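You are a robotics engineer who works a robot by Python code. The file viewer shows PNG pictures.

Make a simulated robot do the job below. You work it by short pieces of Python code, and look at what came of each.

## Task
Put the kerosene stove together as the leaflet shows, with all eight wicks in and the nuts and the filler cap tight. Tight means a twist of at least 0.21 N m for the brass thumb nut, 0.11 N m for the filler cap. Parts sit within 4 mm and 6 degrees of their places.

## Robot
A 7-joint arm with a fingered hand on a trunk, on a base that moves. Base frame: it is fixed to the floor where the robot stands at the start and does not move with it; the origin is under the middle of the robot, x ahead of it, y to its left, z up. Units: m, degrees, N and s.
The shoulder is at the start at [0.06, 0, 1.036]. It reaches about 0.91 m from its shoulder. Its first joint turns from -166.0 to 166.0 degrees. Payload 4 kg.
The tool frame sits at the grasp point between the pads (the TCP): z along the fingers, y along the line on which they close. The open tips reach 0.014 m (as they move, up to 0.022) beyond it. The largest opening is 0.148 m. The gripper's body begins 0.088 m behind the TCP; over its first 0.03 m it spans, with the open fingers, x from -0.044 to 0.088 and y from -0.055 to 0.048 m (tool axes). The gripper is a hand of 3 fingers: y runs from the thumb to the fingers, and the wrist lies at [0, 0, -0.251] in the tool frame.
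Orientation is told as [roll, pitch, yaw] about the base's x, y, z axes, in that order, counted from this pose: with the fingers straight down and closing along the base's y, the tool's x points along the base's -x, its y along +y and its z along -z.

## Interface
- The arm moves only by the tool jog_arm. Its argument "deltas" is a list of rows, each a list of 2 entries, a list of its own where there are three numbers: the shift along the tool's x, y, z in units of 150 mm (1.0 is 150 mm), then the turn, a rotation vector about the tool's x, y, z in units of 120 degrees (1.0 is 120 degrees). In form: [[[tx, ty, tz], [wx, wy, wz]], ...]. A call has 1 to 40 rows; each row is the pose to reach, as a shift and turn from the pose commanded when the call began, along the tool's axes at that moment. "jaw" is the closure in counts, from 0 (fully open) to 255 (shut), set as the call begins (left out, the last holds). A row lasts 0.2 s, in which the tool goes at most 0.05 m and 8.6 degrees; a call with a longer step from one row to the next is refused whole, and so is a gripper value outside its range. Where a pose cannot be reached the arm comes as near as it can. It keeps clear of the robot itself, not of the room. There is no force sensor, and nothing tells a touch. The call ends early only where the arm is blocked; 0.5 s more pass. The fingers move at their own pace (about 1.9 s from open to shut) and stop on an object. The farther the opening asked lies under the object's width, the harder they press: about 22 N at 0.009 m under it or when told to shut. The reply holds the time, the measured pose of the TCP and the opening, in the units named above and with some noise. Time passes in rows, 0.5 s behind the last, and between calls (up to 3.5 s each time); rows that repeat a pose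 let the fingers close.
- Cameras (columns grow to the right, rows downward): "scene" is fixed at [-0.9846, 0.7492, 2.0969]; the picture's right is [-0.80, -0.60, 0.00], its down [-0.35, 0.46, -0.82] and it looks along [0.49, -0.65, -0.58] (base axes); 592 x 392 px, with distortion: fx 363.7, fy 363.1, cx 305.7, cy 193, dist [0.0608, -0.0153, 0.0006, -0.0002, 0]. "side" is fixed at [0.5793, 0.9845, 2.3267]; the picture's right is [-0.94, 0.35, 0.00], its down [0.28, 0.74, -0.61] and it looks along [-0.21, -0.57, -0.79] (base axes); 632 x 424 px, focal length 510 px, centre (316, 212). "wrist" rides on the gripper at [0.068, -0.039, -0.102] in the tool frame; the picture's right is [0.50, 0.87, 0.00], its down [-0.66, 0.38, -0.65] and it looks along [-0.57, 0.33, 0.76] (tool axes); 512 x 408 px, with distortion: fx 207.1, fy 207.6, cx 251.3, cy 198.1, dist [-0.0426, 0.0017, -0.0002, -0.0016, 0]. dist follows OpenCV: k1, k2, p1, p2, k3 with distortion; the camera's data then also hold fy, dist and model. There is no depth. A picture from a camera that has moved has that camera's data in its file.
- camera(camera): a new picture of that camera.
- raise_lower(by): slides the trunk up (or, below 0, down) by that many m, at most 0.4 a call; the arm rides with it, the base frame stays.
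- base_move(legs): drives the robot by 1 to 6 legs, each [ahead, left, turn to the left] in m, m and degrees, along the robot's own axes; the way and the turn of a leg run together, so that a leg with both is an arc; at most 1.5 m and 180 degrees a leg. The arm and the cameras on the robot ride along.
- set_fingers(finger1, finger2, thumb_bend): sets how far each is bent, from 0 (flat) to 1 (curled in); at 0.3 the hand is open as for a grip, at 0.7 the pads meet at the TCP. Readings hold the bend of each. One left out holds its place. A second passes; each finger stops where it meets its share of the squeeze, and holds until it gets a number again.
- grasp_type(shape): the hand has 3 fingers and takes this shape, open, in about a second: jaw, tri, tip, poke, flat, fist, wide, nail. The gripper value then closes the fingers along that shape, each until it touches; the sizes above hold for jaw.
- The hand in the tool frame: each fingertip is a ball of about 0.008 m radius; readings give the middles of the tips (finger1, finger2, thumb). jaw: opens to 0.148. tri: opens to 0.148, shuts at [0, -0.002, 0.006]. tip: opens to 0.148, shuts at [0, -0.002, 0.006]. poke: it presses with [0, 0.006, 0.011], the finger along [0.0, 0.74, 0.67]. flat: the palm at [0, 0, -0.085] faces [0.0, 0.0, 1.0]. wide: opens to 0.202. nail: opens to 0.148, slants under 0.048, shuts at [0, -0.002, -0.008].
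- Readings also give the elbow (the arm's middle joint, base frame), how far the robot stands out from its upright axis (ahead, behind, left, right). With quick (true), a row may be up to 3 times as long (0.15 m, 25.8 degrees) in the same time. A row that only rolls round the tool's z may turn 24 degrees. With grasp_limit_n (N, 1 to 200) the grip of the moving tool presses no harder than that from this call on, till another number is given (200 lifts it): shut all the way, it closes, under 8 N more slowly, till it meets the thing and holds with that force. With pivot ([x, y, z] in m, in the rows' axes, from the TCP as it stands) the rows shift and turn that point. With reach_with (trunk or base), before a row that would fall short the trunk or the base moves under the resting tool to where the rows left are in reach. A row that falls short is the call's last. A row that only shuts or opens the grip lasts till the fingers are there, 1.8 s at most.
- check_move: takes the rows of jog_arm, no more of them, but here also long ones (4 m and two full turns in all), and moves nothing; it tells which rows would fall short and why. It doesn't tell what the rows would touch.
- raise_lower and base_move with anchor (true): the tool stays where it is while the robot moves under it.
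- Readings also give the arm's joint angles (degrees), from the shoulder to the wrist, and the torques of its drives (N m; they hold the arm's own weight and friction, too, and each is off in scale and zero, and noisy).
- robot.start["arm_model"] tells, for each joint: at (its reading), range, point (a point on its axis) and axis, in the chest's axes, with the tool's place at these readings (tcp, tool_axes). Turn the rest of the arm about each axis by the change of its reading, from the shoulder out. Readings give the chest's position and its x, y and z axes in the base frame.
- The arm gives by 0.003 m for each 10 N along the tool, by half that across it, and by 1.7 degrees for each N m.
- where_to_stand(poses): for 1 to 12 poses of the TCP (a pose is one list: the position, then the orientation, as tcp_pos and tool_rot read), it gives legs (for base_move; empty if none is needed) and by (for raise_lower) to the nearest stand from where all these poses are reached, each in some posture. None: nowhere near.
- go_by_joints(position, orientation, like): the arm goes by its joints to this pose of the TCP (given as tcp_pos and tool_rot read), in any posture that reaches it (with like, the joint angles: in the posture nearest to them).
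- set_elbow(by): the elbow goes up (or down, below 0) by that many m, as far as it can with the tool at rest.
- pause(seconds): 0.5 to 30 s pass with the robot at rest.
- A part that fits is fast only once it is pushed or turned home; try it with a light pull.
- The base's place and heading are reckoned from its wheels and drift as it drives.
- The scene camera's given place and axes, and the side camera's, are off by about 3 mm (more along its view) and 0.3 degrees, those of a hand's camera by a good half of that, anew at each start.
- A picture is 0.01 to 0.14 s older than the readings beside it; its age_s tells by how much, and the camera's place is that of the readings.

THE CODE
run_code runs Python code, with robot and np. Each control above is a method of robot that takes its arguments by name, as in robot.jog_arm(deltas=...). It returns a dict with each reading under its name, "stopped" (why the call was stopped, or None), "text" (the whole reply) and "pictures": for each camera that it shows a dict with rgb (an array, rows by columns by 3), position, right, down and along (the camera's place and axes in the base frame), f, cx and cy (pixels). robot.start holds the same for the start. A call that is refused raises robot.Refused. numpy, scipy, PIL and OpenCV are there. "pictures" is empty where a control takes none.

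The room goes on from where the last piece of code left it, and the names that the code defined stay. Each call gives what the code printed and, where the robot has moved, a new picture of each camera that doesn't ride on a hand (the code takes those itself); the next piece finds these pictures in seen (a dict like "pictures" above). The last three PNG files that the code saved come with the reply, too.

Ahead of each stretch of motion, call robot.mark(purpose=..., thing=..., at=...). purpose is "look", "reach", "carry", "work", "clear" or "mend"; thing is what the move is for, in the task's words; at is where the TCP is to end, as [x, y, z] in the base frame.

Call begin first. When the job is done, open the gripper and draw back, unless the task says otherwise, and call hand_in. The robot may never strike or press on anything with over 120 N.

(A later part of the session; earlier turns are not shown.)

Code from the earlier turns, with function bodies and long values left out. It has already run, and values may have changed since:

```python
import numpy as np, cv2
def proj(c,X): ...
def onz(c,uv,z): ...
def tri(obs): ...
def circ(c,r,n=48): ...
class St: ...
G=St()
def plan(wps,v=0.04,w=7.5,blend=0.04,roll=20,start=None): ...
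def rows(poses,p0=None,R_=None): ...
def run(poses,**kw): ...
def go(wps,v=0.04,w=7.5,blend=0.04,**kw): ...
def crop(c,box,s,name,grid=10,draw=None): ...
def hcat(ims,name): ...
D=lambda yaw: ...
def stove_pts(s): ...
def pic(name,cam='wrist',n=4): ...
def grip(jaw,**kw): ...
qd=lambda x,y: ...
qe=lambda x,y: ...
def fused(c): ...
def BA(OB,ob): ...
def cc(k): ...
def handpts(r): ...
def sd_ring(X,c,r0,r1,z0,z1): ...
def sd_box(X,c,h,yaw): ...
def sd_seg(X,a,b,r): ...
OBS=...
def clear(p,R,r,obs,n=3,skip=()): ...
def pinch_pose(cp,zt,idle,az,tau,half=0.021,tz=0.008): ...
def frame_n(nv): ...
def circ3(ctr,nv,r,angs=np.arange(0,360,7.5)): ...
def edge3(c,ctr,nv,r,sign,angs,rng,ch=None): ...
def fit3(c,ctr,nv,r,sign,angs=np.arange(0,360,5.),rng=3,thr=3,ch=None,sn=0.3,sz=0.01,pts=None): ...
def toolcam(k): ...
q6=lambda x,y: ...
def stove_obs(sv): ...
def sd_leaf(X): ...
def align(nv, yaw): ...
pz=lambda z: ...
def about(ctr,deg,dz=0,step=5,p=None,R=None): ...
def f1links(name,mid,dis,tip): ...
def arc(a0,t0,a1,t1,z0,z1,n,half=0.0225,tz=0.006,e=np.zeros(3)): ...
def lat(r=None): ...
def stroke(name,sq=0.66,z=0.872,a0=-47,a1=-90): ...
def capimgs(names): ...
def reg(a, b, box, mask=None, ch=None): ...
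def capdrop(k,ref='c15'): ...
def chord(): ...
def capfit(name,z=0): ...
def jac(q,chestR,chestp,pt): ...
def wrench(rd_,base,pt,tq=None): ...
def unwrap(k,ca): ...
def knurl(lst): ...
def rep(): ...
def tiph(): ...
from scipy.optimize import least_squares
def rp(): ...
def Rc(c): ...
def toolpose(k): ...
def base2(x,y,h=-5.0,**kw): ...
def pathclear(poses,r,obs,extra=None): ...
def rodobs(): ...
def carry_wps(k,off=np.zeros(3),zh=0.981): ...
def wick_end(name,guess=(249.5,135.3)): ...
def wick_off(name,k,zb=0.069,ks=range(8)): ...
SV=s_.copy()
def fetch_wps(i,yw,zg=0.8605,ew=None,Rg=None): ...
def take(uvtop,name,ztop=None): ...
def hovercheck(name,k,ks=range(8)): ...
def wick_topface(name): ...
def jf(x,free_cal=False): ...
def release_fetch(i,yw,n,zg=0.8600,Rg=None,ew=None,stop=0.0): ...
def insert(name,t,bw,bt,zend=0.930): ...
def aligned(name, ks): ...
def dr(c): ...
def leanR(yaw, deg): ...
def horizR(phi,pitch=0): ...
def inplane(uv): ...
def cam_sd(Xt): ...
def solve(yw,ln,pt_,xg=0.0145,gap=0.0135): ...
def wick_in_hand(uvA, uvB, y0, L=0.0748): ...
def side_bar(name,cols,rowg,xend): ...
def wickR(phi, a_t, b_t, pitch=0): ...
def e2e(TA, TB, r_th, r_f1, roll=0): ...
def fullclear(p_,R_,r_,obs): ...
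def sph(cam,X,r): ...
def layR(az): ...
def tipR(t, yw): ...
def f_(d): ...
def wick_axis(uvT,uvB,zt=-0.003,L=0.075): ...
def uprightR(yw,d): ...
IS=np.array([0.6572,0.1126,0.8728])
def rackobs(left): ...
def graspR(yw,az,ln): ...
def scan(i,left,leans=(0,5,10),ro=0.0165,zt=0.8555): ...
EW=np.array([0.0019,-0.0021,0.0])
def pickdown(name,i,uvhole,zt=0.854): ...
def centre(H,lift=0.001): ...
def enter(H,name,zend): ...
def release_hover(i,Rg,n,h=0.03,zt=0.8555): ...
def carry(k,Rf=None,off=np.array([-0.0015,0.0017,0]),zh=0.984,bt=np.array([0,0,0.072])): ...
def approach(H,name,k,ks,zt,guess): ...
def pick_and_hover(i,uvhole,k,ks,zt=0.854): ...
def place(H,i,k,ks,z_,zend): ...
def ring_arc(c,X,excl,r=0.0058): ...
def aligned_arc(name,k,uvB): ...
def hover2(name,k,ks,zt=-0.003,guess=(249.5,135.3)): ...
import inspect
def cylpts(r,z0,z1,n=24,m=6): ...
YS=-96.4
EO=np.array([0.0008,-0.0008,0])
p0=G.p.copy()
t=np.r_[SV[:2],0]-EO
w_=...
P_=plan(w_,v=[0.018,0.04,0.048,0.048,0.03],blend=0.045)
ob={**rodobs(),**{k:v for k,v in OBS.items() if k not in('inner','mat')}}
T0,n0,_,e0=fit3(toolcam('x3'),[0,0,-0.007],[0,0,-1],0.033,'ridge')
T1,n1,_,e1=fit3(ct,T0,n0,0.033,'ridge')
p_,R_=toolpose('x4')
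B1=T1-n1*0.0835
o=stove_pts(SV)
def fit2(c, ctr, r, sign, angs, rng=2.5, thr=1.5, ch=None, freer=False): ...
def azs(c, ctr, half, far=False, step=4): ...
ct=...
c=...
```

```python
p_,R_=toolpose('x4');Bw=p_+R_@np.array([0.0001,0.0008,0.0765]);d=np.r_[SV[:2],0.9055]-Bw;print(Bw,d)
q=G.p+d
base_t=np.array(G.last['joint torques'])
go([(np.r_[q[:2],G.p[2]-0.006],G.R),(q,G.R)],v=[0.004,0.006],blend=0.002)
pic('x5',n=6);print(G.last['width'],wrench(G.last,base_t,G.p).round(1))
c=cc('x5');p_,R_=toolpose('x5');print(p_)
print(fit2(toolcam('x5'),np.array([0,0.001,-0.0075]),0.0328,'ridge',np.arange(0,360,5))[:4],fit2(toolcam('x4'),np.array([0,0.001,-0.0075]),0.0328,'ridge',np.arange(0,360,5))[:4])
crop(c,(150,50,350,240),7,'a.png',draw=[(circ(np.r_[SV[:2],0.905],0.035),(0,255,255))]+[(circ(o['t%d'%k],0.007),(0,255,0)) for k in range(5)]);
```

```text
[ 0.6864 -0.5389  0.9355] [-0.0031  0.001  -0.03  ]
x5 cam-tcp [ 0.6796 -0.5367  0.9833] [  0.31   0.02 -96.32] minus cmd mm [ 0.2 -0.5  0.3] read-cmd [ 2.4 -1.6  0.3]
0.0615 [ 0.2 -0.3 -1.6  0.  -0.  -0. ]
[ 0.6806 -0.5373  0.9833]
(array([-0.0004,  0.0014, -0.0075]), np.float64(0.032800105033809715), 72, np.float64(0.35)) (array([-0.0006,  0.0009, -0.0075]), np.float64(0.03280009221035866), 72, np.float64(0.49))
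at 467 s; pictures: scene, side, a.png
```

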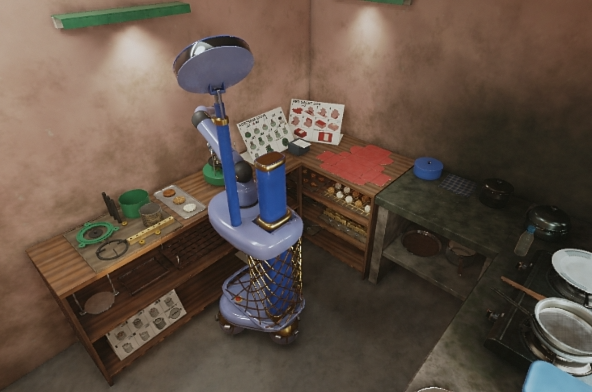

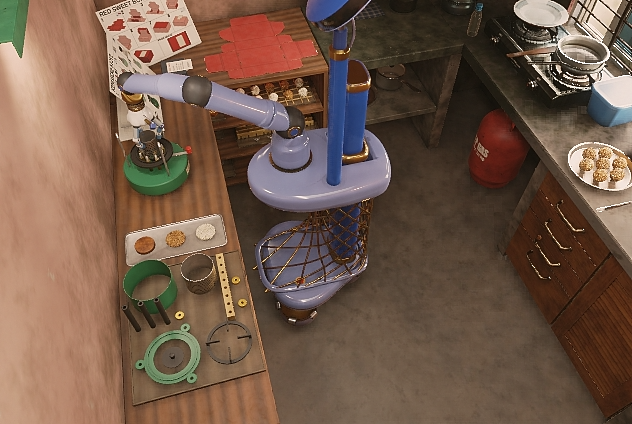

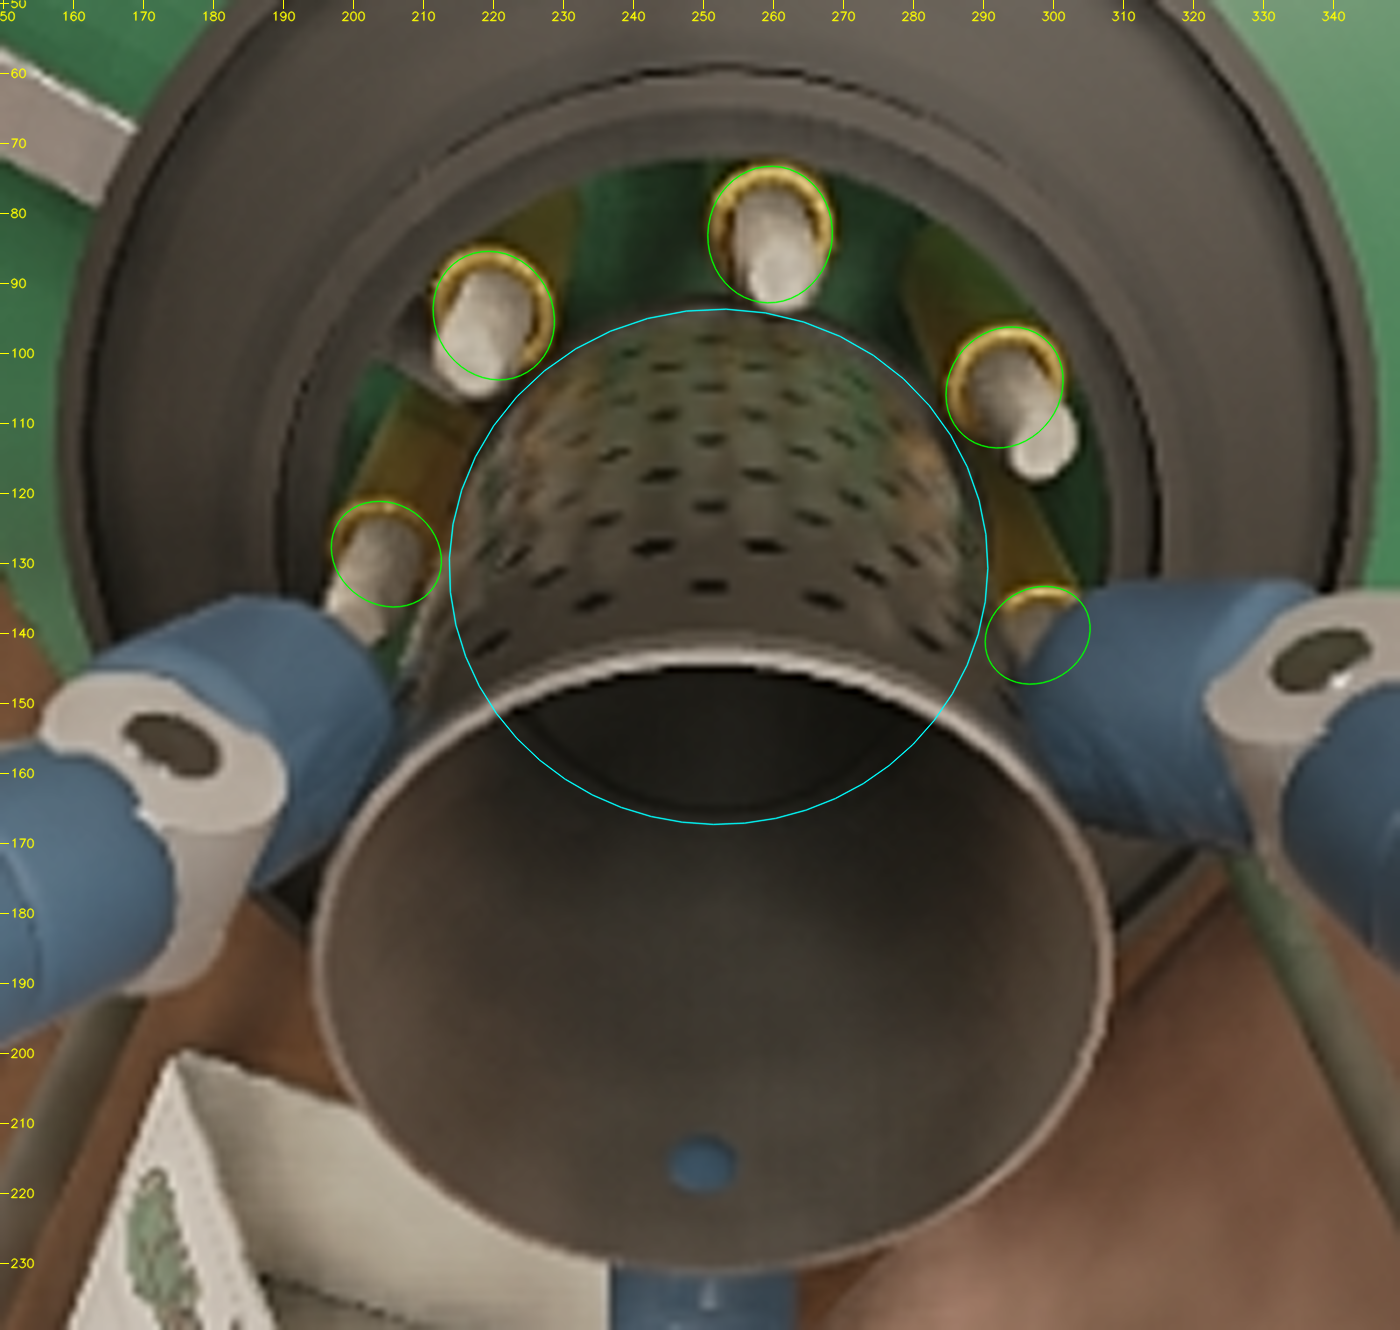

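```python
go([(G.p+[0.0012,-0.0004,-0.0032],G.R)],v=0.003)
print(wrench(G.last,base_t,G.p).round(1))
robot.mark(purpose='clear',thing='inner sleeve',at=[0.68,-0.52,1.07])
P_=plan([(np.r_[G.p[:2],1.03],G.R),(np.array([0.68,-0.52,1.075]),D(-94))],v=[0.025,0.035],blend=0.02)
print(pathclear(P_,0.049,rodobs()))
run([(G.p.copy(),G.R.copy())]+P_,jaw=112)
pic('x6',n=6);c=cc('x6')
r_=fit2(c,np.r_[SV[:2],0.9885],0.0328,'ridge',np.arange(0,360,5),rng=4,freer=True);print(r_[:4],SV[:2])
print(fit3(c,np.r_[SV[:2],0.9885],[0,0,1],0.0328,'ridge'))
crop(c,(140,40,350,220),7,'a.png',draw=[(circ(np.r_[SV[:2],0.9885],0.0328),(255,0,0)),(circ(np.r_[SV[:2],0.905],0.0335),(0,255,255))]);
print({k:v for k,v in G.last.items() if 'stand' in k or 'out' in k})
```

```text
[ 1.1 -0.4 -3.7  0.  -0.  -0. ]
(54.5, 'rodL', 'cam', array([ 0.681, -0.537,  0.985]))
x6 cam-tcp [ 0.68   -0.5207  1.0752] [  0.32   0.25 -94.14] minus cmd mm [ 0.  -0.7  0.2] read-cmd [ 1.8 -0.3  0.4]
(array([ 0.6829, -0.5371,  0.9885]), np.float64(0.032879506008647974), 72, np.float64(0.09)) [ 0.6833 -0.5379]
(array([ 0.6828, -0.5368,  0.9892]), array([ 0.0021, -0.0045,  1.    ]), 72, np.float64(0.08990375646470566))
{"joints allow a turn about the tool's z of": [230.0, -140.0], 'stands out': [0.612, 0.328, 0.319, 0.275]}
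at 471 s; pictures: scene, side, a.png
```

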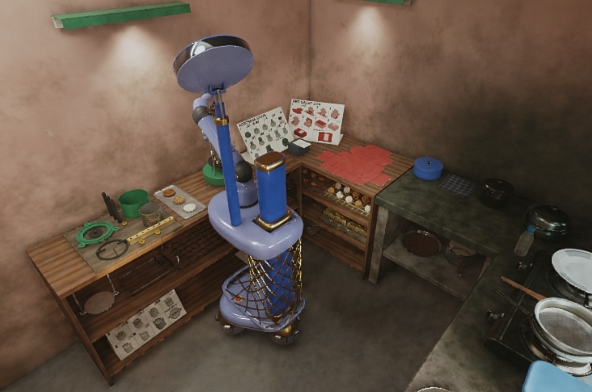

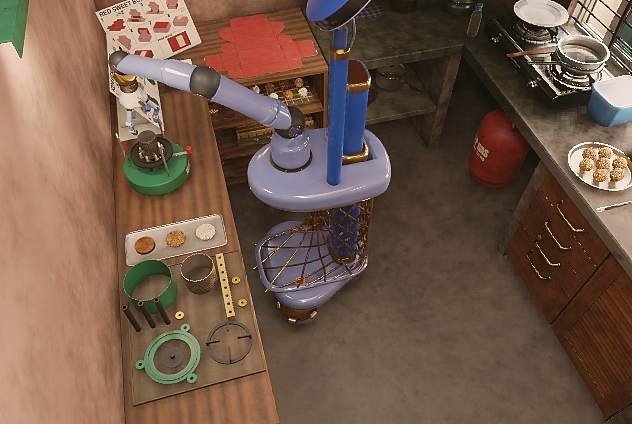

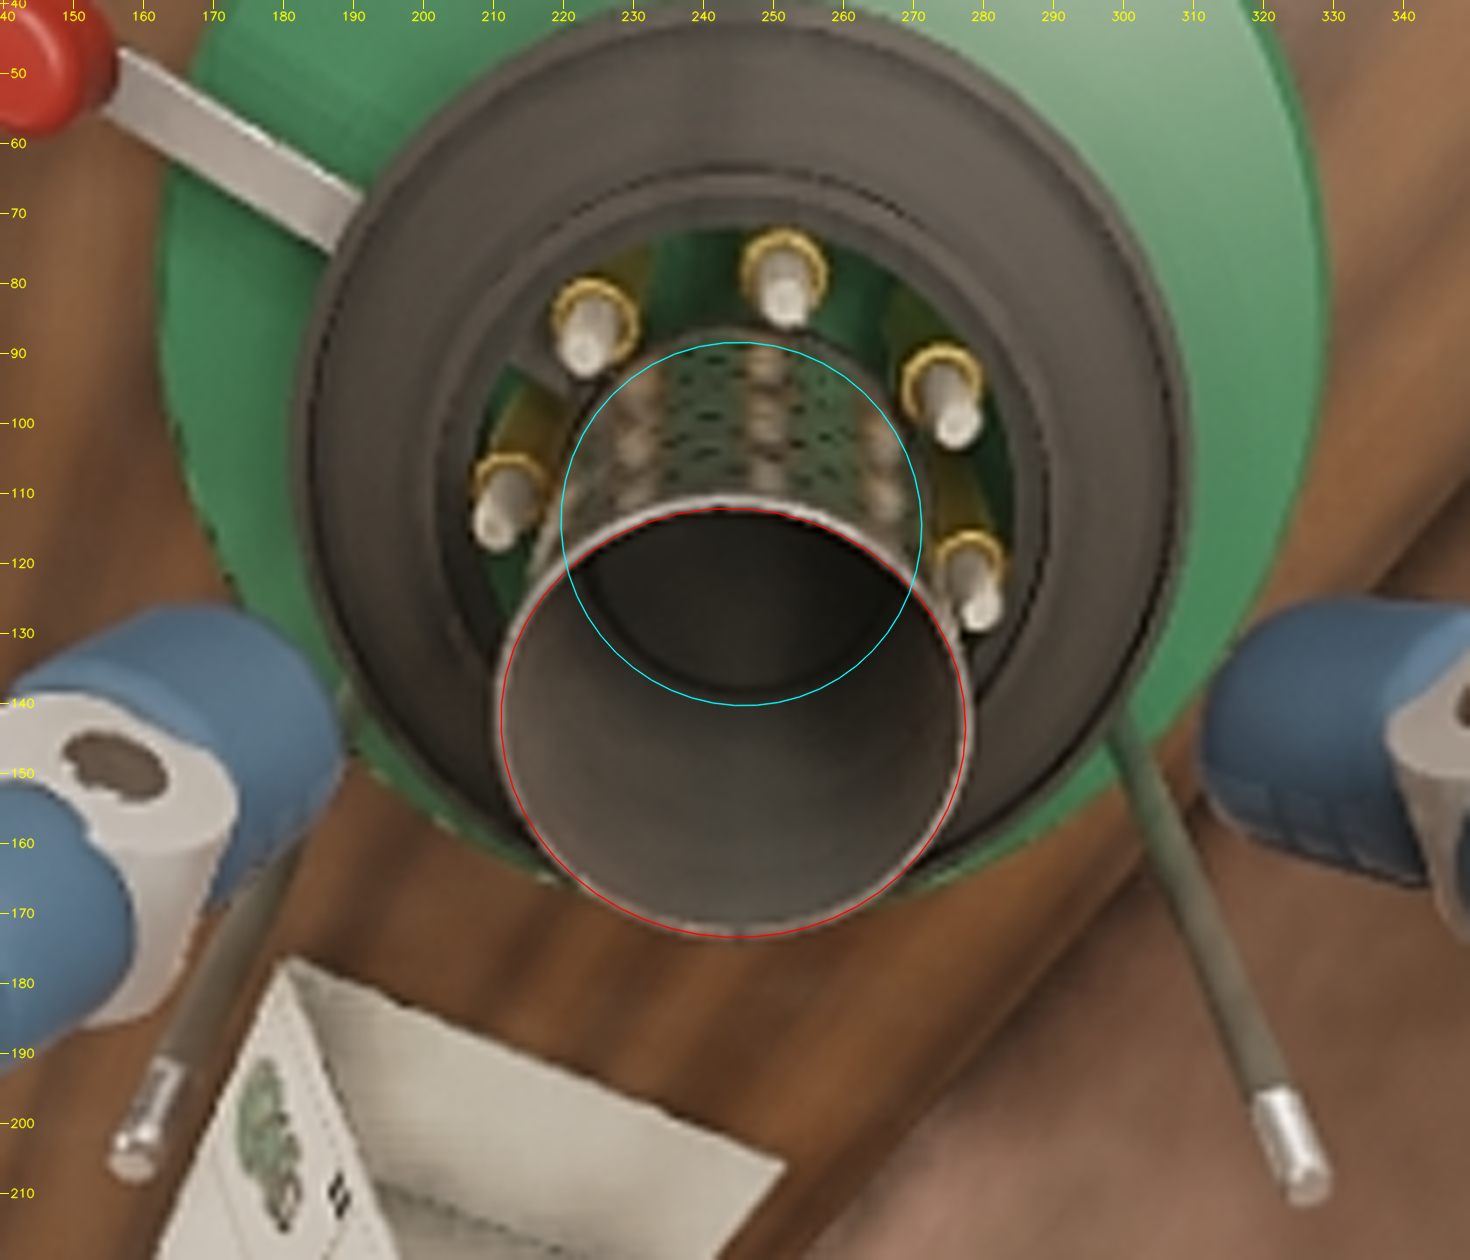

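```python
SPR=np.array([0.7746,0.2576,0.81])
robot.mark(purpose='reach',thing='flame spreader',at=[SPR[0],SPR[1],0.81])
r=base2(0.165,-0.02,-5.0);print(r['text'][:300])
Rg=D(-66);tg=np.r_[SPR[:2],0.85]-EW
w_=[(np.array([0.70,0.05,1.06]),D(-78)),(tg+[-0.02,0,0.15],Rg),(tg+[0,0,0.07],Rg),(tg,Rg)]
P_=plan(w_,v=[0.048,0.048,0.04,0.025],blend=0.05)
ob={k:v for k,v in OBS.items() if k!='inner'}
print(len(P_),pathclear(P_,0.05,ob),pathclear(P_,0.02,ob));print(robot.check_move(deltas=rows(P_))['text'])
```

```text
base [0.1629, -0.0313, -5.0] read-cmd [ 3.7  2.2 -0.8] [0.2, 0.4, -94.1] None
clock: 473.1
tcp_pos: [0.7039, -0.2767, 1.0742]
tool_rot: [0.2, 0.4, -94.1]
width: 0.0824
shape: jaw
bend: [0.48, 0.48, 0.48]
fingertips: [[0.0434, 0.0242, 0.0056], [-0.0435, 0.0247, 0.0058], [0.0008, -0.0488, 0.0064]]
joint angles: [-8.8, 44.4, -55.1, 73.6, 36.2, 79.4, -45.3]
joint torques: [-0.35,
18 (26.8, 'topring', 'f1-d', array([0.773, 0.26 , 0.85 ])) (38.1, 'topring', 'f1-d', array([0.773, 0.26 , 0.85 ]))
every row is in reach
fingertips at the last pose, as now bent (base frame): [[0.781, 0.311, 0.847], [0.817, 0.233, 0.847], [0.732, 0.242, 0.846]]
at 473 s; pictures: scene, side
```

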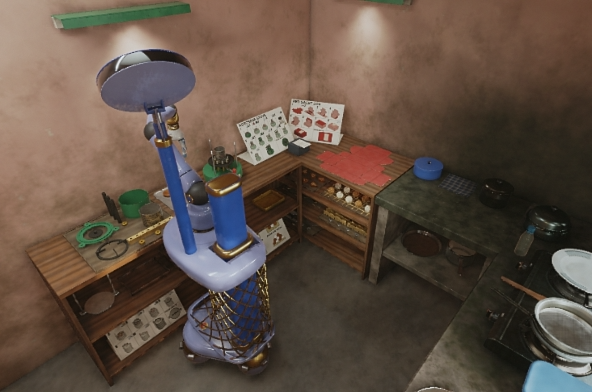

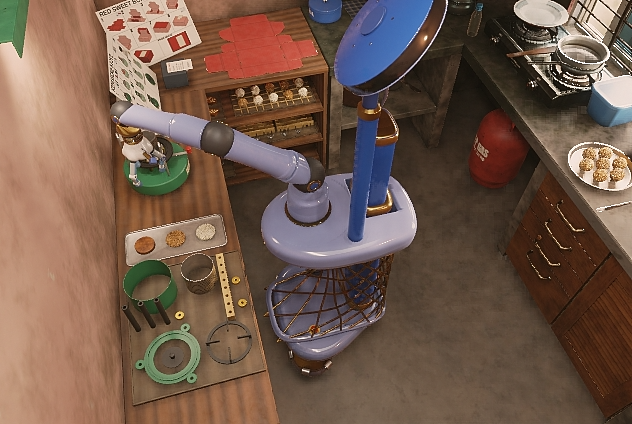

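```python
del OBS['inner']
run(P_,jaw=196);pic('y1',n=6);c=cc('y1')
crop(c,(0,0,512,330),3,'a.png',grid=20,draw=[(circ(np.r_[SPR[:2],0.792],0.034),(255,0,0))]);
crop(c,(190,80,310,200),10,'b.png');
```

```text
y1 cam-tcp [0.778  0.2637 0.8521] [  0.34  -0.04 -66.03] minus cmd mm [5.3 4.  2.1] read-cmd [4.8 3.9 2.8]
at 477 s; pictures: scene, side, a.png, b.png
```

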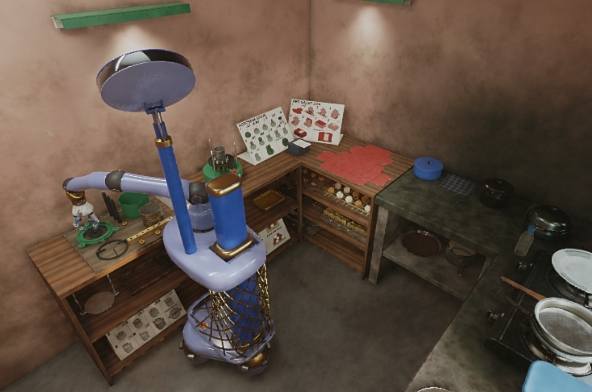

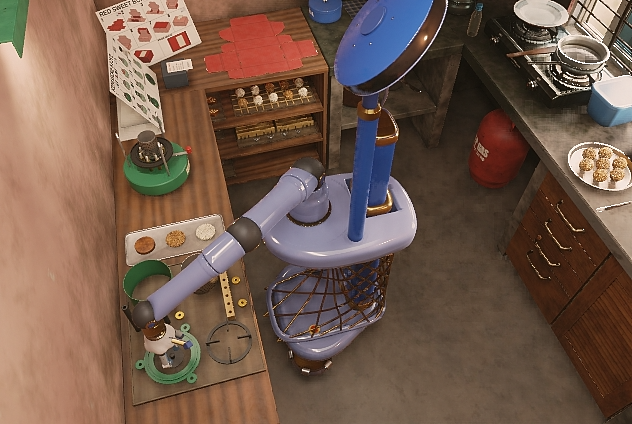

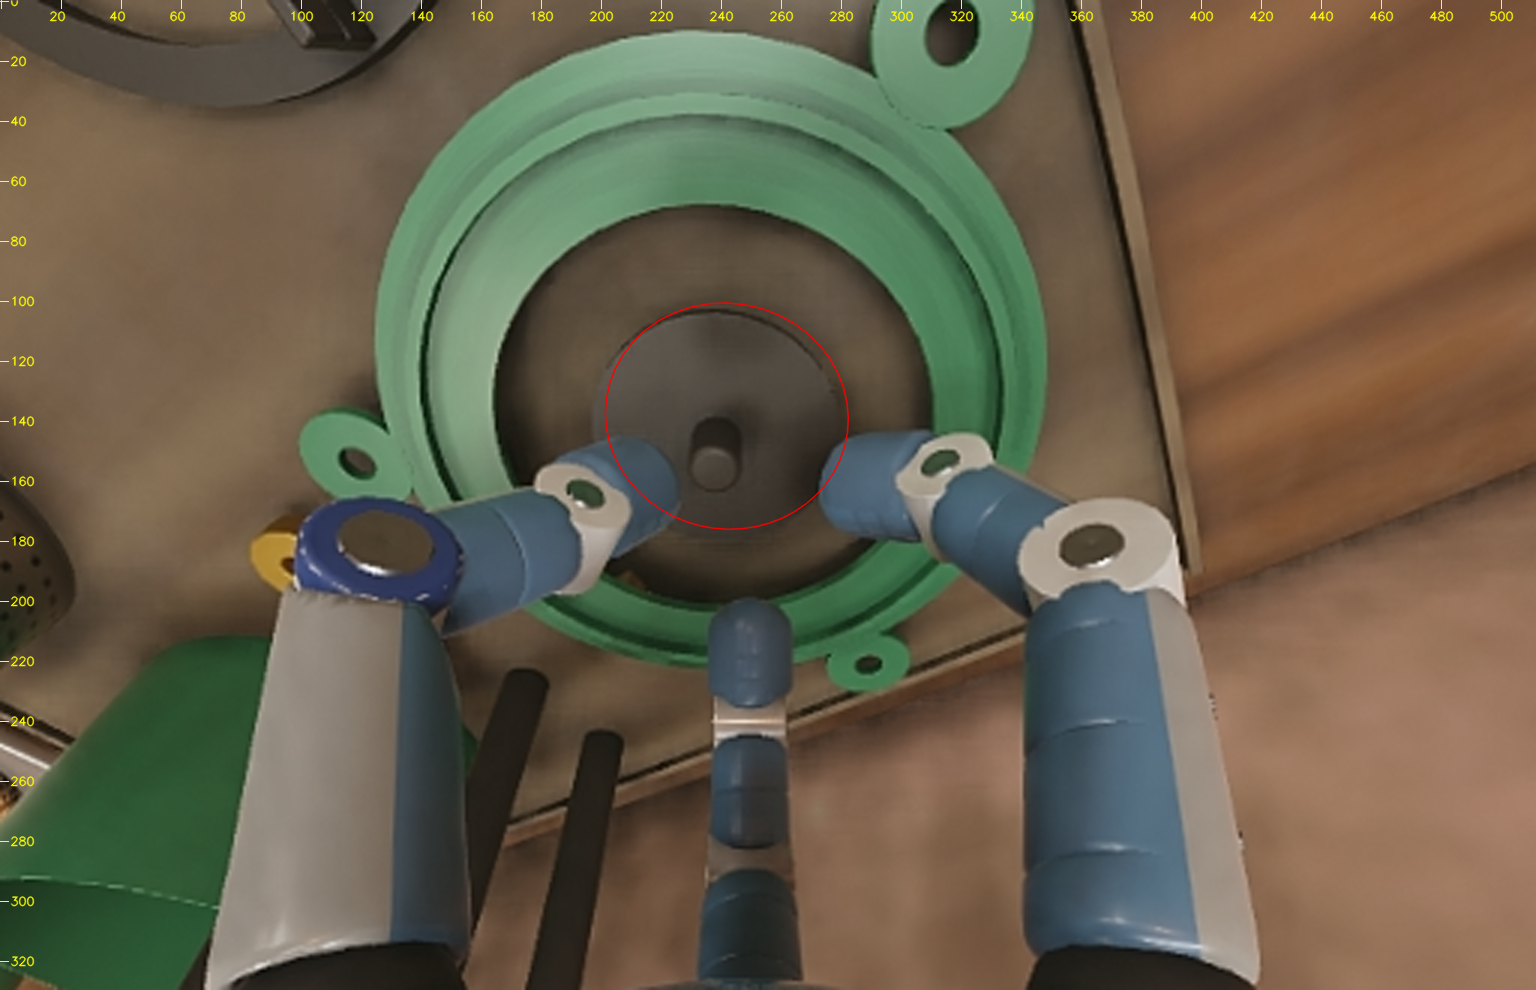

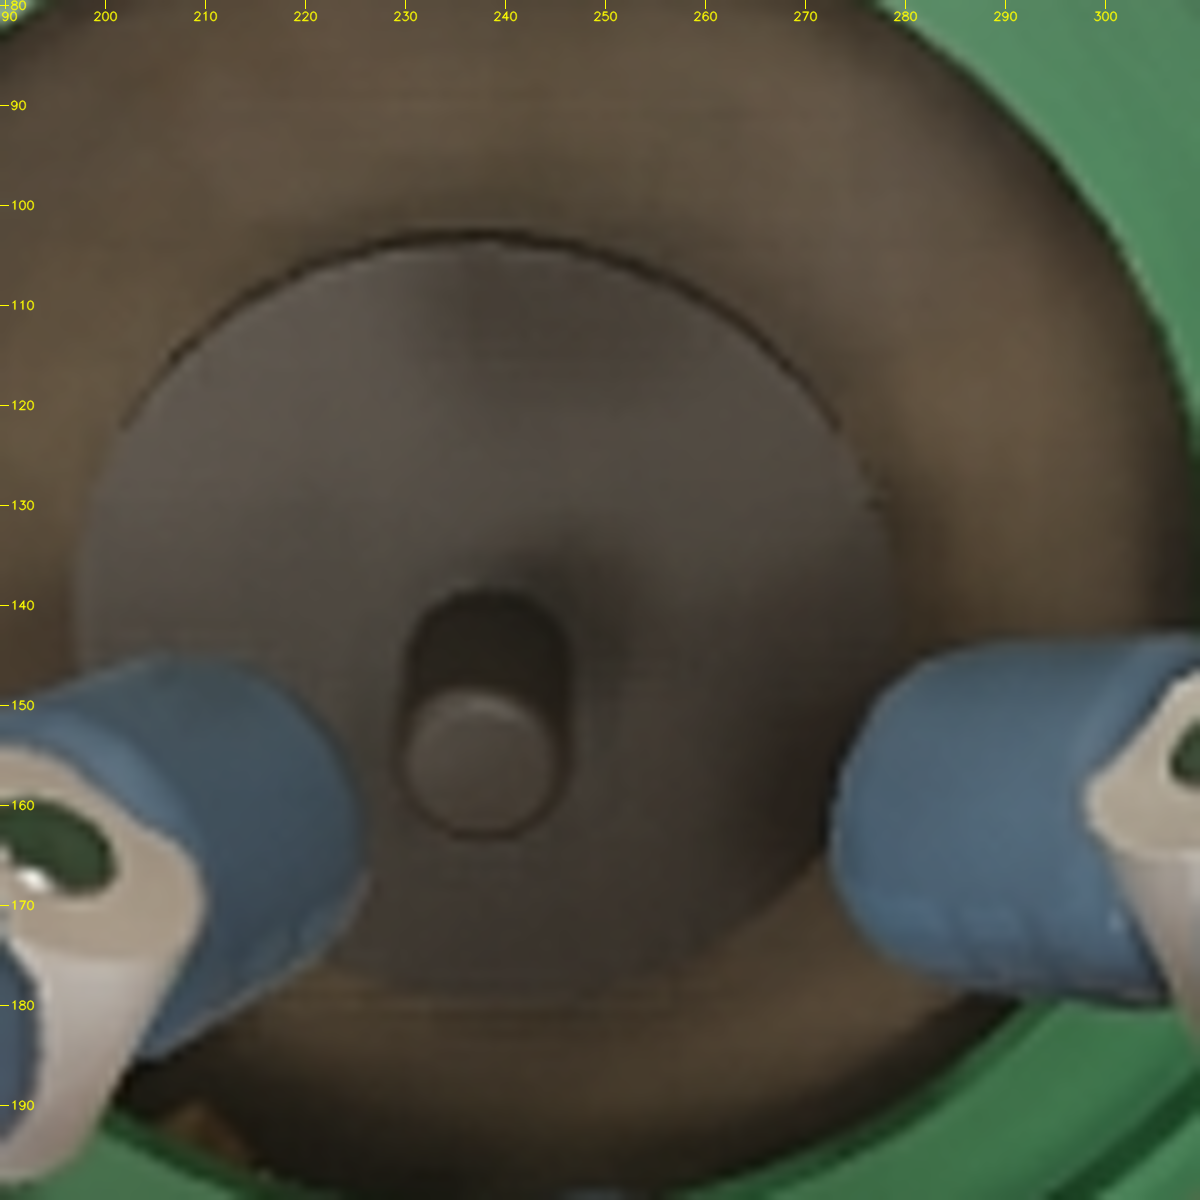

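```python
ims=[]
for k in('w7a','w4a','w6b','w5b'):
    c=cc(k);u=proj(c,SPR[None]*[1,1,0]+[0,0,0.8])[0];print(k,u)
    ims.append(crop(c,(u[0]-110,u[1]-70,u[0]+90,u[1]+60),5,None))
hcat(ims[:2],'a.png');hcat(ims[2:],'b.png')
hcat([crop(cc('y1'),(95,130,145,175),12,None,grid=5),crop(cc('y1'),(285,0,350,50),10,None,grid=5),crop(cc('y1'),(270,205,310,235),14,None,grid=5)],'c.png')
```

```text
w7a [382.5149 211.2673]
w4a [390.5956 237.3909]
w6b [420.0864 225.7582]
w5b [448.4803 216.7753]
at 477 s; pictures: b.png, c.png
```

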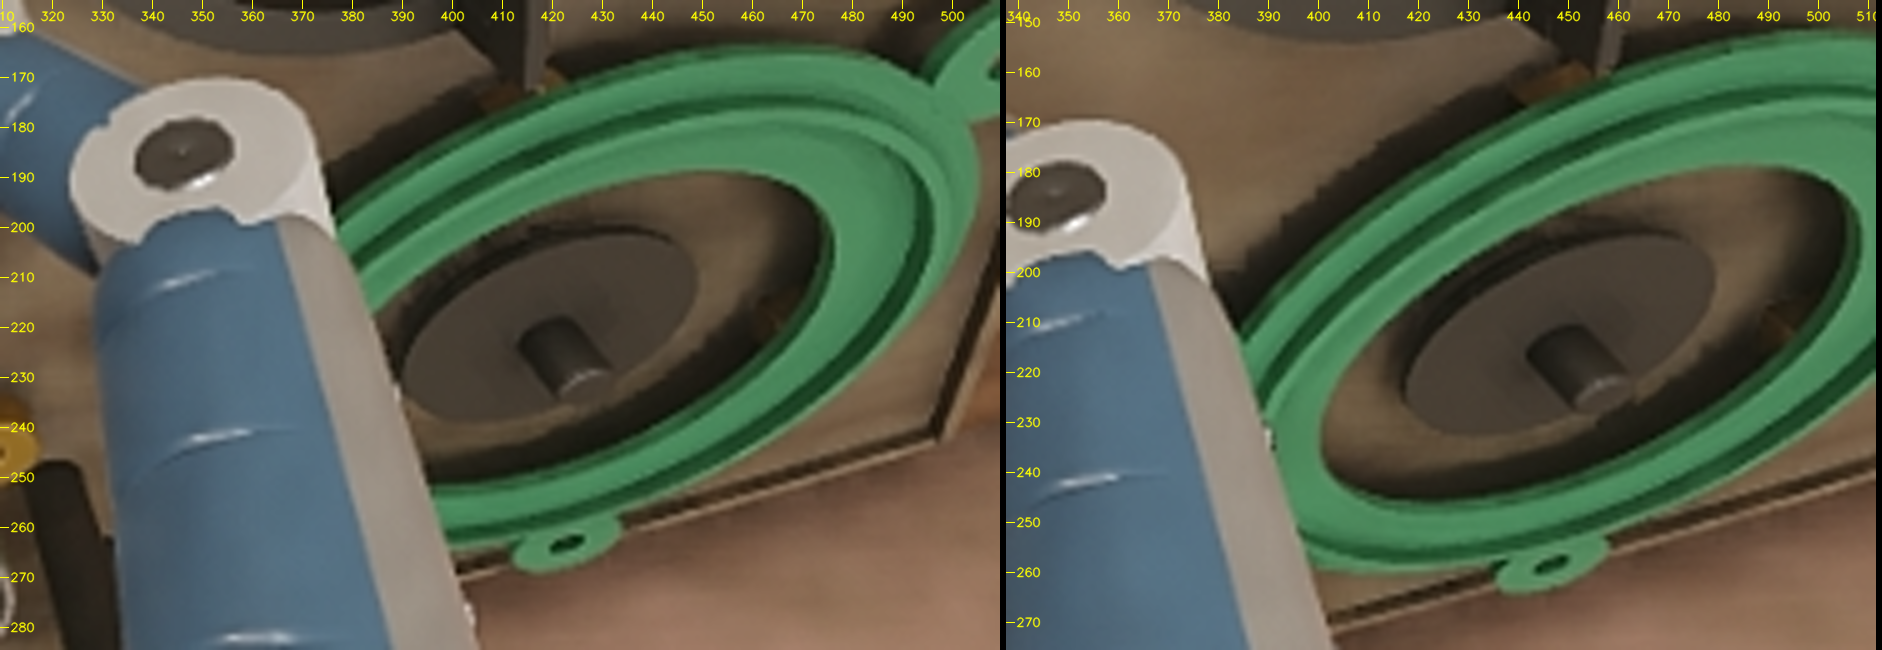

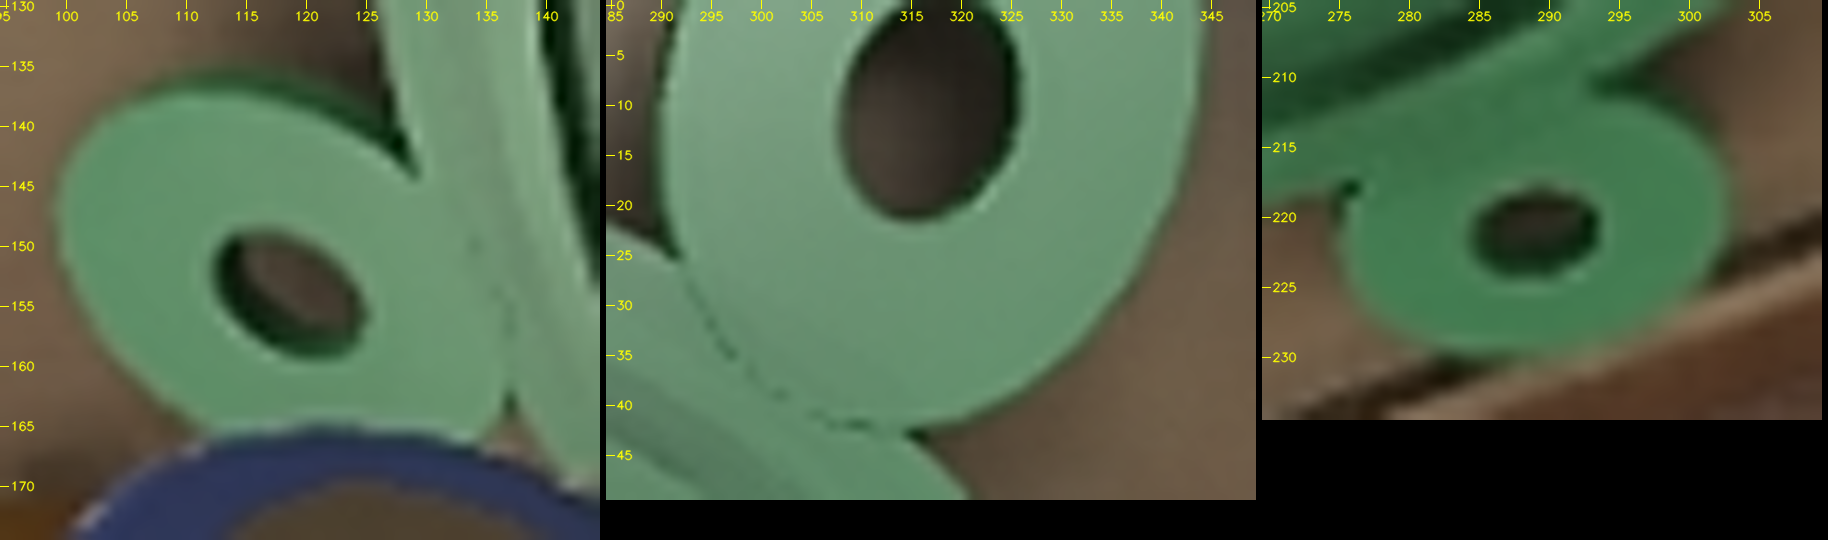

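```python
c=cc('y1');U=np.array([(118.5,154.0),(316.8,9.8),(289.0,221.3)])
for z in(0.80,0.805,0.81,0.815):
    E=onz(c,U,z);m=E.mean(0);print(z,m,np.linalg.norm(E-m,axis=1),np.degrees(np.arctan2(*(E-m)[:,1::-1].T)))
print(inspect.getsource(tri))
ze=0.808
E=onz(c,U,ze)
for k,ue,uk in(('w6b',(423.0,263.3),(425.8,231.0)),('w5b',(446.3,258.6),(457.2,224.3))):
    c2=dict(cc(k));sh=E[2]-onz(c2,ue,ze);c2['position']=np.array(c2['position'])+sh;print(sh,tri([c,c2],[(237.8,155.7),uk]) if 1 else 0)
for z in(0.792,0.796,0.80):
    r_=fit2(c,np.r_[0.773,0.253,z],0.034,0,azs(c,np.r_[0.773,0.253,z],100),rng=3,thr=1,freer=True);print(r_[:4])
for z in(0.81,0.814,0.818): print(onz(c,(237.8,155.7),z),np.linalg.norm(onz(c,(229.4,155.7),z)-onz(c,(246.4,155.7),z)))
```

```text
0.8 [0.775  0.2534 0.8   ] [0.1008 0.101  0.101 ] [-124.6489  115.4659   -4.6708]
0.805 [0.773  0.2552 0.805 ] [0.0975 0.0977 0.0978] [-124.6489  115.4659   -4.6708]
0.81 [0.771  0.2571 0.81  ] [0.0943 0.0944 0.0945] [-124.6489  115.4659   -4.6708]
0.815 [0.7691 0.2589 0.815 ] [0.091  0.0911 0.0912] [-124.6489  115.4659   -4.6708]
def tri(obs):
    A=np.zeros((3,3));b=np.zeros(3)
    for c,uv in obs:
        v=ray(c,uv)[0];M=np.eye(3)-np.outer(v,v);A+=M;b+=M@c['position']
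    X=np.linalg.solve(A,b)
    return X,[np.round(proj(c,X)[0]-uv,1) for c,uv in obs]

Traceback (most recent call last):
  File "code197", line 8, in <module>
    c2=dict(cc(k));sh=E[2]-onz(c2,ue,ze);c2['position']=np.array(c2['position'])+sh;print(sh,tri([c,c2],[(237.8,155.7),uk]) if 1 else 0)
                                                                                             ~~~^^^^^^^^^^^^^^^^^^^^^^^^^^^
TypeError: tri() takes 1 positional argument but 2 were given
at 477 s; pictures: none, as the robot has not moved
```

```python
ze=0.805
E=onz(c,U,ze);EARS=E.copy()
for k,ue,uk in(('w6b',(423.0,263.3),(425.8,231.0)),('w5b',(446.3,258.6),(457.2,224.3))):
    c2=dict(cc(k));sh=E[2]-onz(c2,ue,ze);c2['position']=np.array(c2['position'])+sh;print(sh,tri([(c,(237.8,155.7)),(c2,uk)]))
for z in(0.792,0.796,0.80):
    r_=fit2(c,np.r_[0.773,0.255,z],0.034,0,azs(c,np.r_[0.773,0.253,z],100),rng=3,thr=1,freer=True);print(r_[:4])
for z in(0.81,0.814,0.818): print(onz(c,(237.8,155.7),z),np.linalg.norm(onz(c,(229.4,155.7),z)-onz(c,(246.4,155.7),z)))
print(onz(c,(238.3,138.7),0.795))
```

```text
[ 0.0063 -0.003   0.    ] (array([0.7738, 0.2547, 0.8127]), [array([-0.2,  0.5]), array([ 0.2, -0.3])])
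[ 0.0001 -0.0025  0.    ] (array([0.7729, 0.2557, 0.8138]), [array([ 0. , -0.2]), array([-0.1,  0.1])])
(array([0.7756, 0.253 , 0.792 ]), np.float64(0.03507668048310673), 50, np.float64(0.12))
(array([0.7741, 0.2544, 0.796 ]), np.float64(0.03420612371176258), 50, np.float64(0.08))
(array([0.7725, 0.2558, 0.8   ]), np.float64(0.033347922098009006), 50, np.float64(0.13))
[0.7746 0.2541 0.81  ] 0.013347595444400829
[0.7729 0.2556 0.814 ] 0.01297744737753444
[0.7713 0.2572 0.818 ] 0.012607299310667988
[0.7688 0.2584 0.795 ]
at 477 s; pictures: none, as the robot has not moved
```

```python
p_,R_=toolpose('y1');KN=np.array([0.7732,0.2554,0.8135]);d=KN-p_;print(p_,d);q=G.p+d
go([(q+[0,0,0.018],G.R),(q,G.R)],v=[0.012,0.008],blend=0.008)
pic('y2',n=6);c=cc('y2');print(toolpose('y2')[0])
crop(c,(180,100,320,240),8,'a.png',draw=[(circ(KN,0.0065),(255,0,0)),(circ(KN*[1,1,0]+[0,0,0.798],0.0338),(255,0,0)),(toolpose('y2')[0][None],(0,255,0))]);
```

```text
[0.7778 0.2637 0.8524] [-0.0046 -0.0083 -0.0389]
y2 cam-tcp [0.7722 0.2546 0.8136] [  0.4    0.01 -66.02] minus cmd mm [4.1 3.2 2.5] read-cmd [4.1 4.6 1.9]
[0.7722 0.2553 0.8133]
at 479 s; pictures: scene, side, a.png
```

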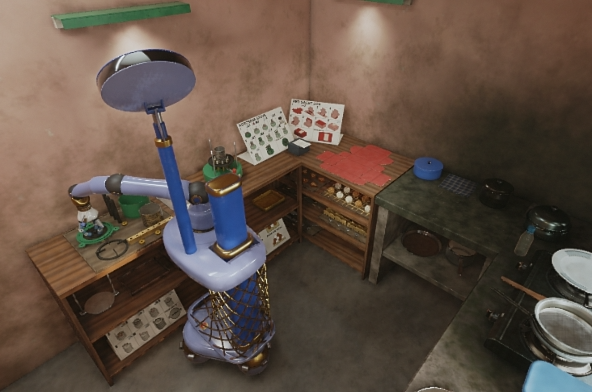

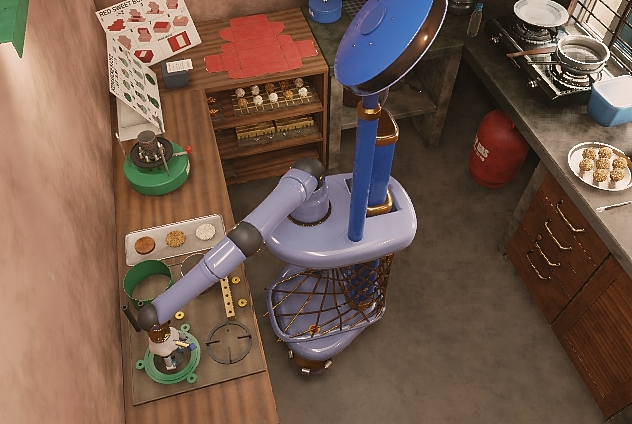

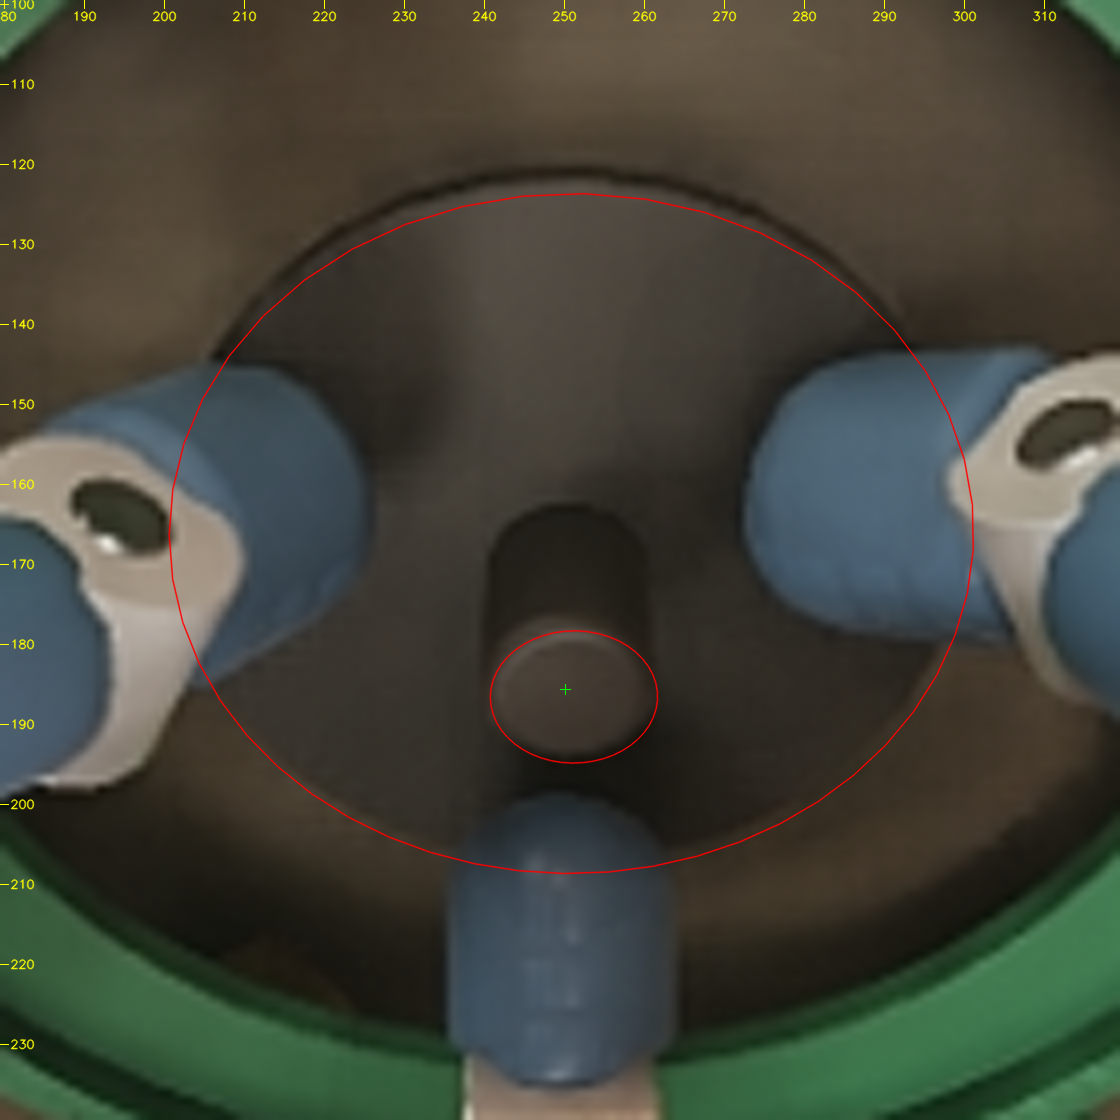

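```python
grip(255,grasp_limit_n=12);pic('y3',n=4)
a=crop(toolcam('y3'),(180,100,320,240),6,None)
robot.mark(purpose='carry',thing='flame spreader',at=[SV[0],SV[1],1.007])
p0=G.p.copy()
w_=[(np.r_[p0[:2],0.85],G.R),(np.r_[p0[:2]+[-0.015,0],1.0],G.R),(np.array([0.71,0.0,1.07]),D(-80)),(np.array([0.695,-0.345,1.08]),D(YS))]
P_=plan(w_,v=[0.016,0.04,0.048,0.048],blend=0.05)
ob={k:v for k,v in OBS.items() if k not in('mat',)}
cl=pathclear(P_,0.014,ob,(cylpts(0.034,0.014,0.025),0.0));print(len(P_),cl)
if G.last['width']>0.008 and cl[0]>3:
    run(P_);pic('y4',n=4);print(G.last['width'])
    hcat([a,crop(toolcam('y4'),(180,100,320,240),6,None)],'a.png')
```

```text
w 0.0127 [0.68, 0.68, 0.66] [[0.0105, 0.0064, 0.0047], [-0.0099, 0.0059, 0.0049], [-0.0001, -0.0124, 0.005]]
y3 cam-tcp [0.7722 0.2546 0.8135] [  0.4    0.01 -66.03] minus cmd mm [4.1 3.2 2.4] read-cmd [4.1 4.6 1.7]
20 (11.4, 'topring', 'held', array([0.768, 0.251, 0.815]))
y4 cam-tcp [ 0.6949 -0.3429  1.0791] [  0.07   0.45 -96.59] minus cmd mm [-0.1  2.1 -0.9] read-cmd [ 1.8  0.8 -0.6]
0.0127
at 485 s; pictures: scene, side, a.png
```

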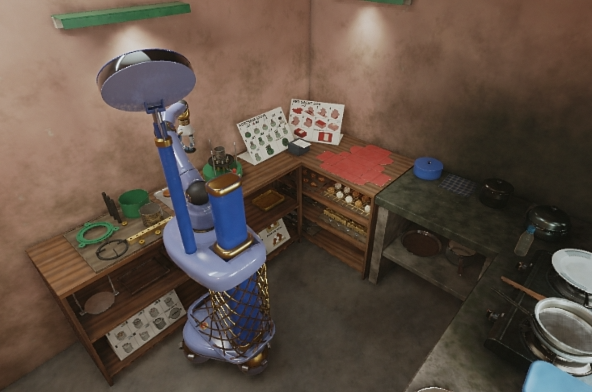

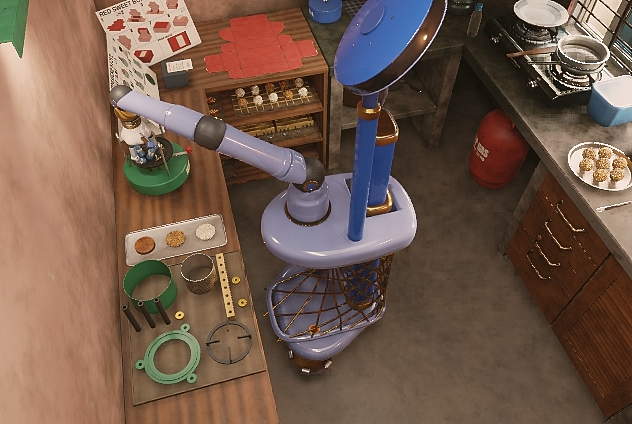

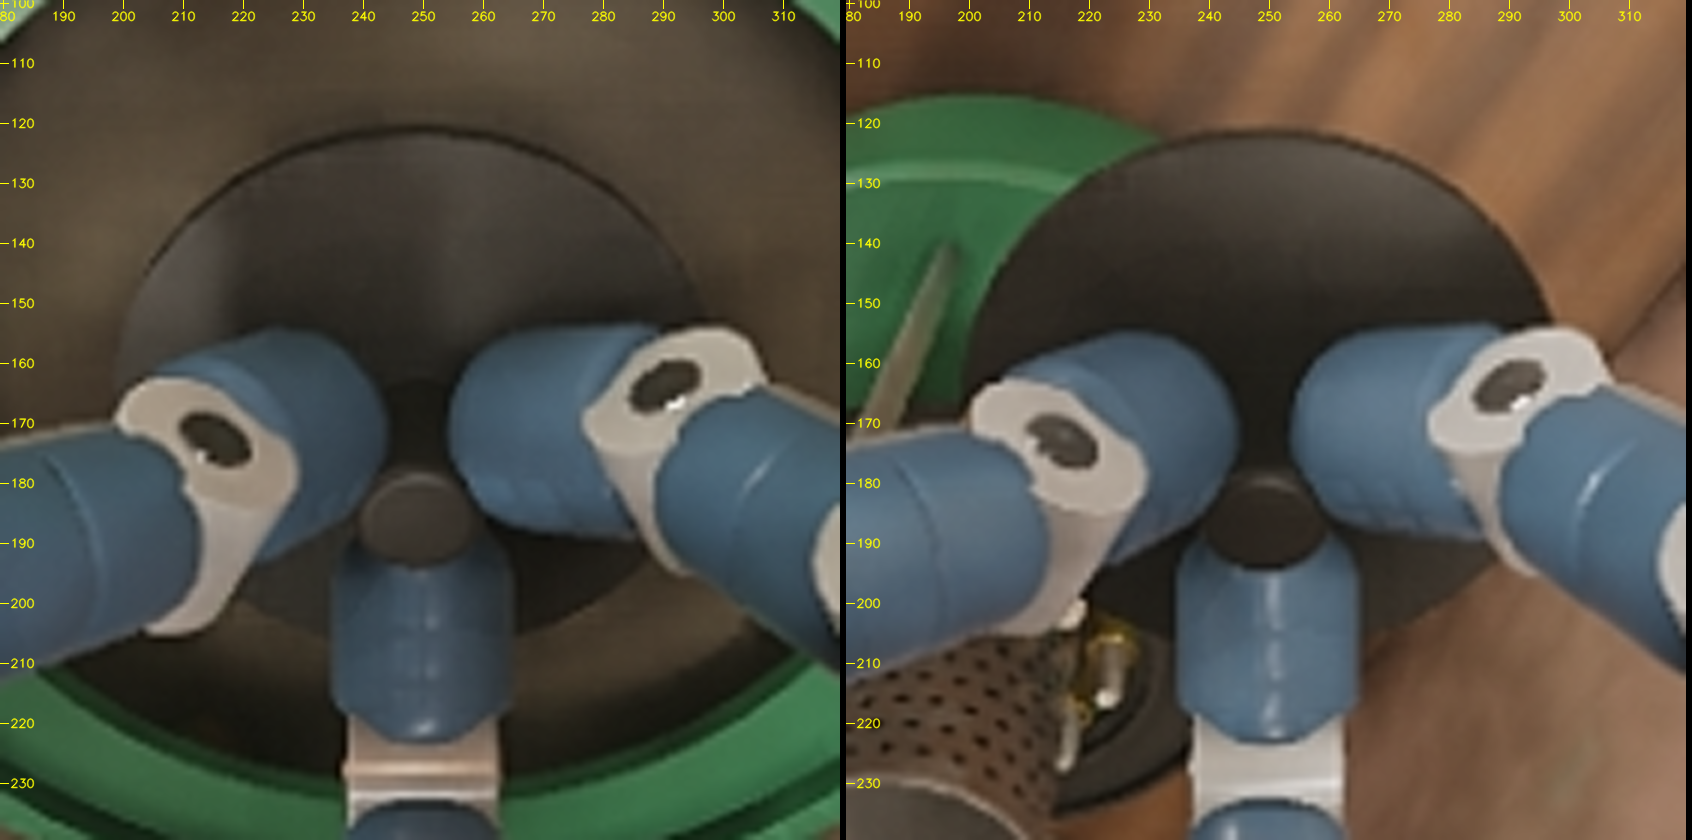

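```python
r=base2(0.152,-0.195,-5.0)
t=np.r_[SV[:2],0]-[0.001,0,0]
go([(t+[0,0,1.075],D(YS)),(t+[0,0,1.035],D(YS))],v=0.025,blend=0.015)
pic('y5',n=6);c=cc('y5');o=stove_pts(SV)
crop(c,(140,20,360,230),7,'a.png',draw=[(circ(np.r_[SV[:2],0.989],0.0328),(255,0,0))]+[(circ(o['t%d'%k],0.007),(0,255,0)) for k in range(5)]);
```

```text
base [0.1501, -0.1891, -4.9] read-cmd [ 2.6  0.2 -1.1] [0.3, 0.3, -96.5] None
y5 cam-tcp [ 0.6838 -0.5384  1.0337] [  0.29   0.28 -96.45] minus cmd mm [ 1.6 -0.5 -1.3] read-cmd [ 2.2  0.6 -2. ]
at 488 s; pictures: scene, side, a.png
```

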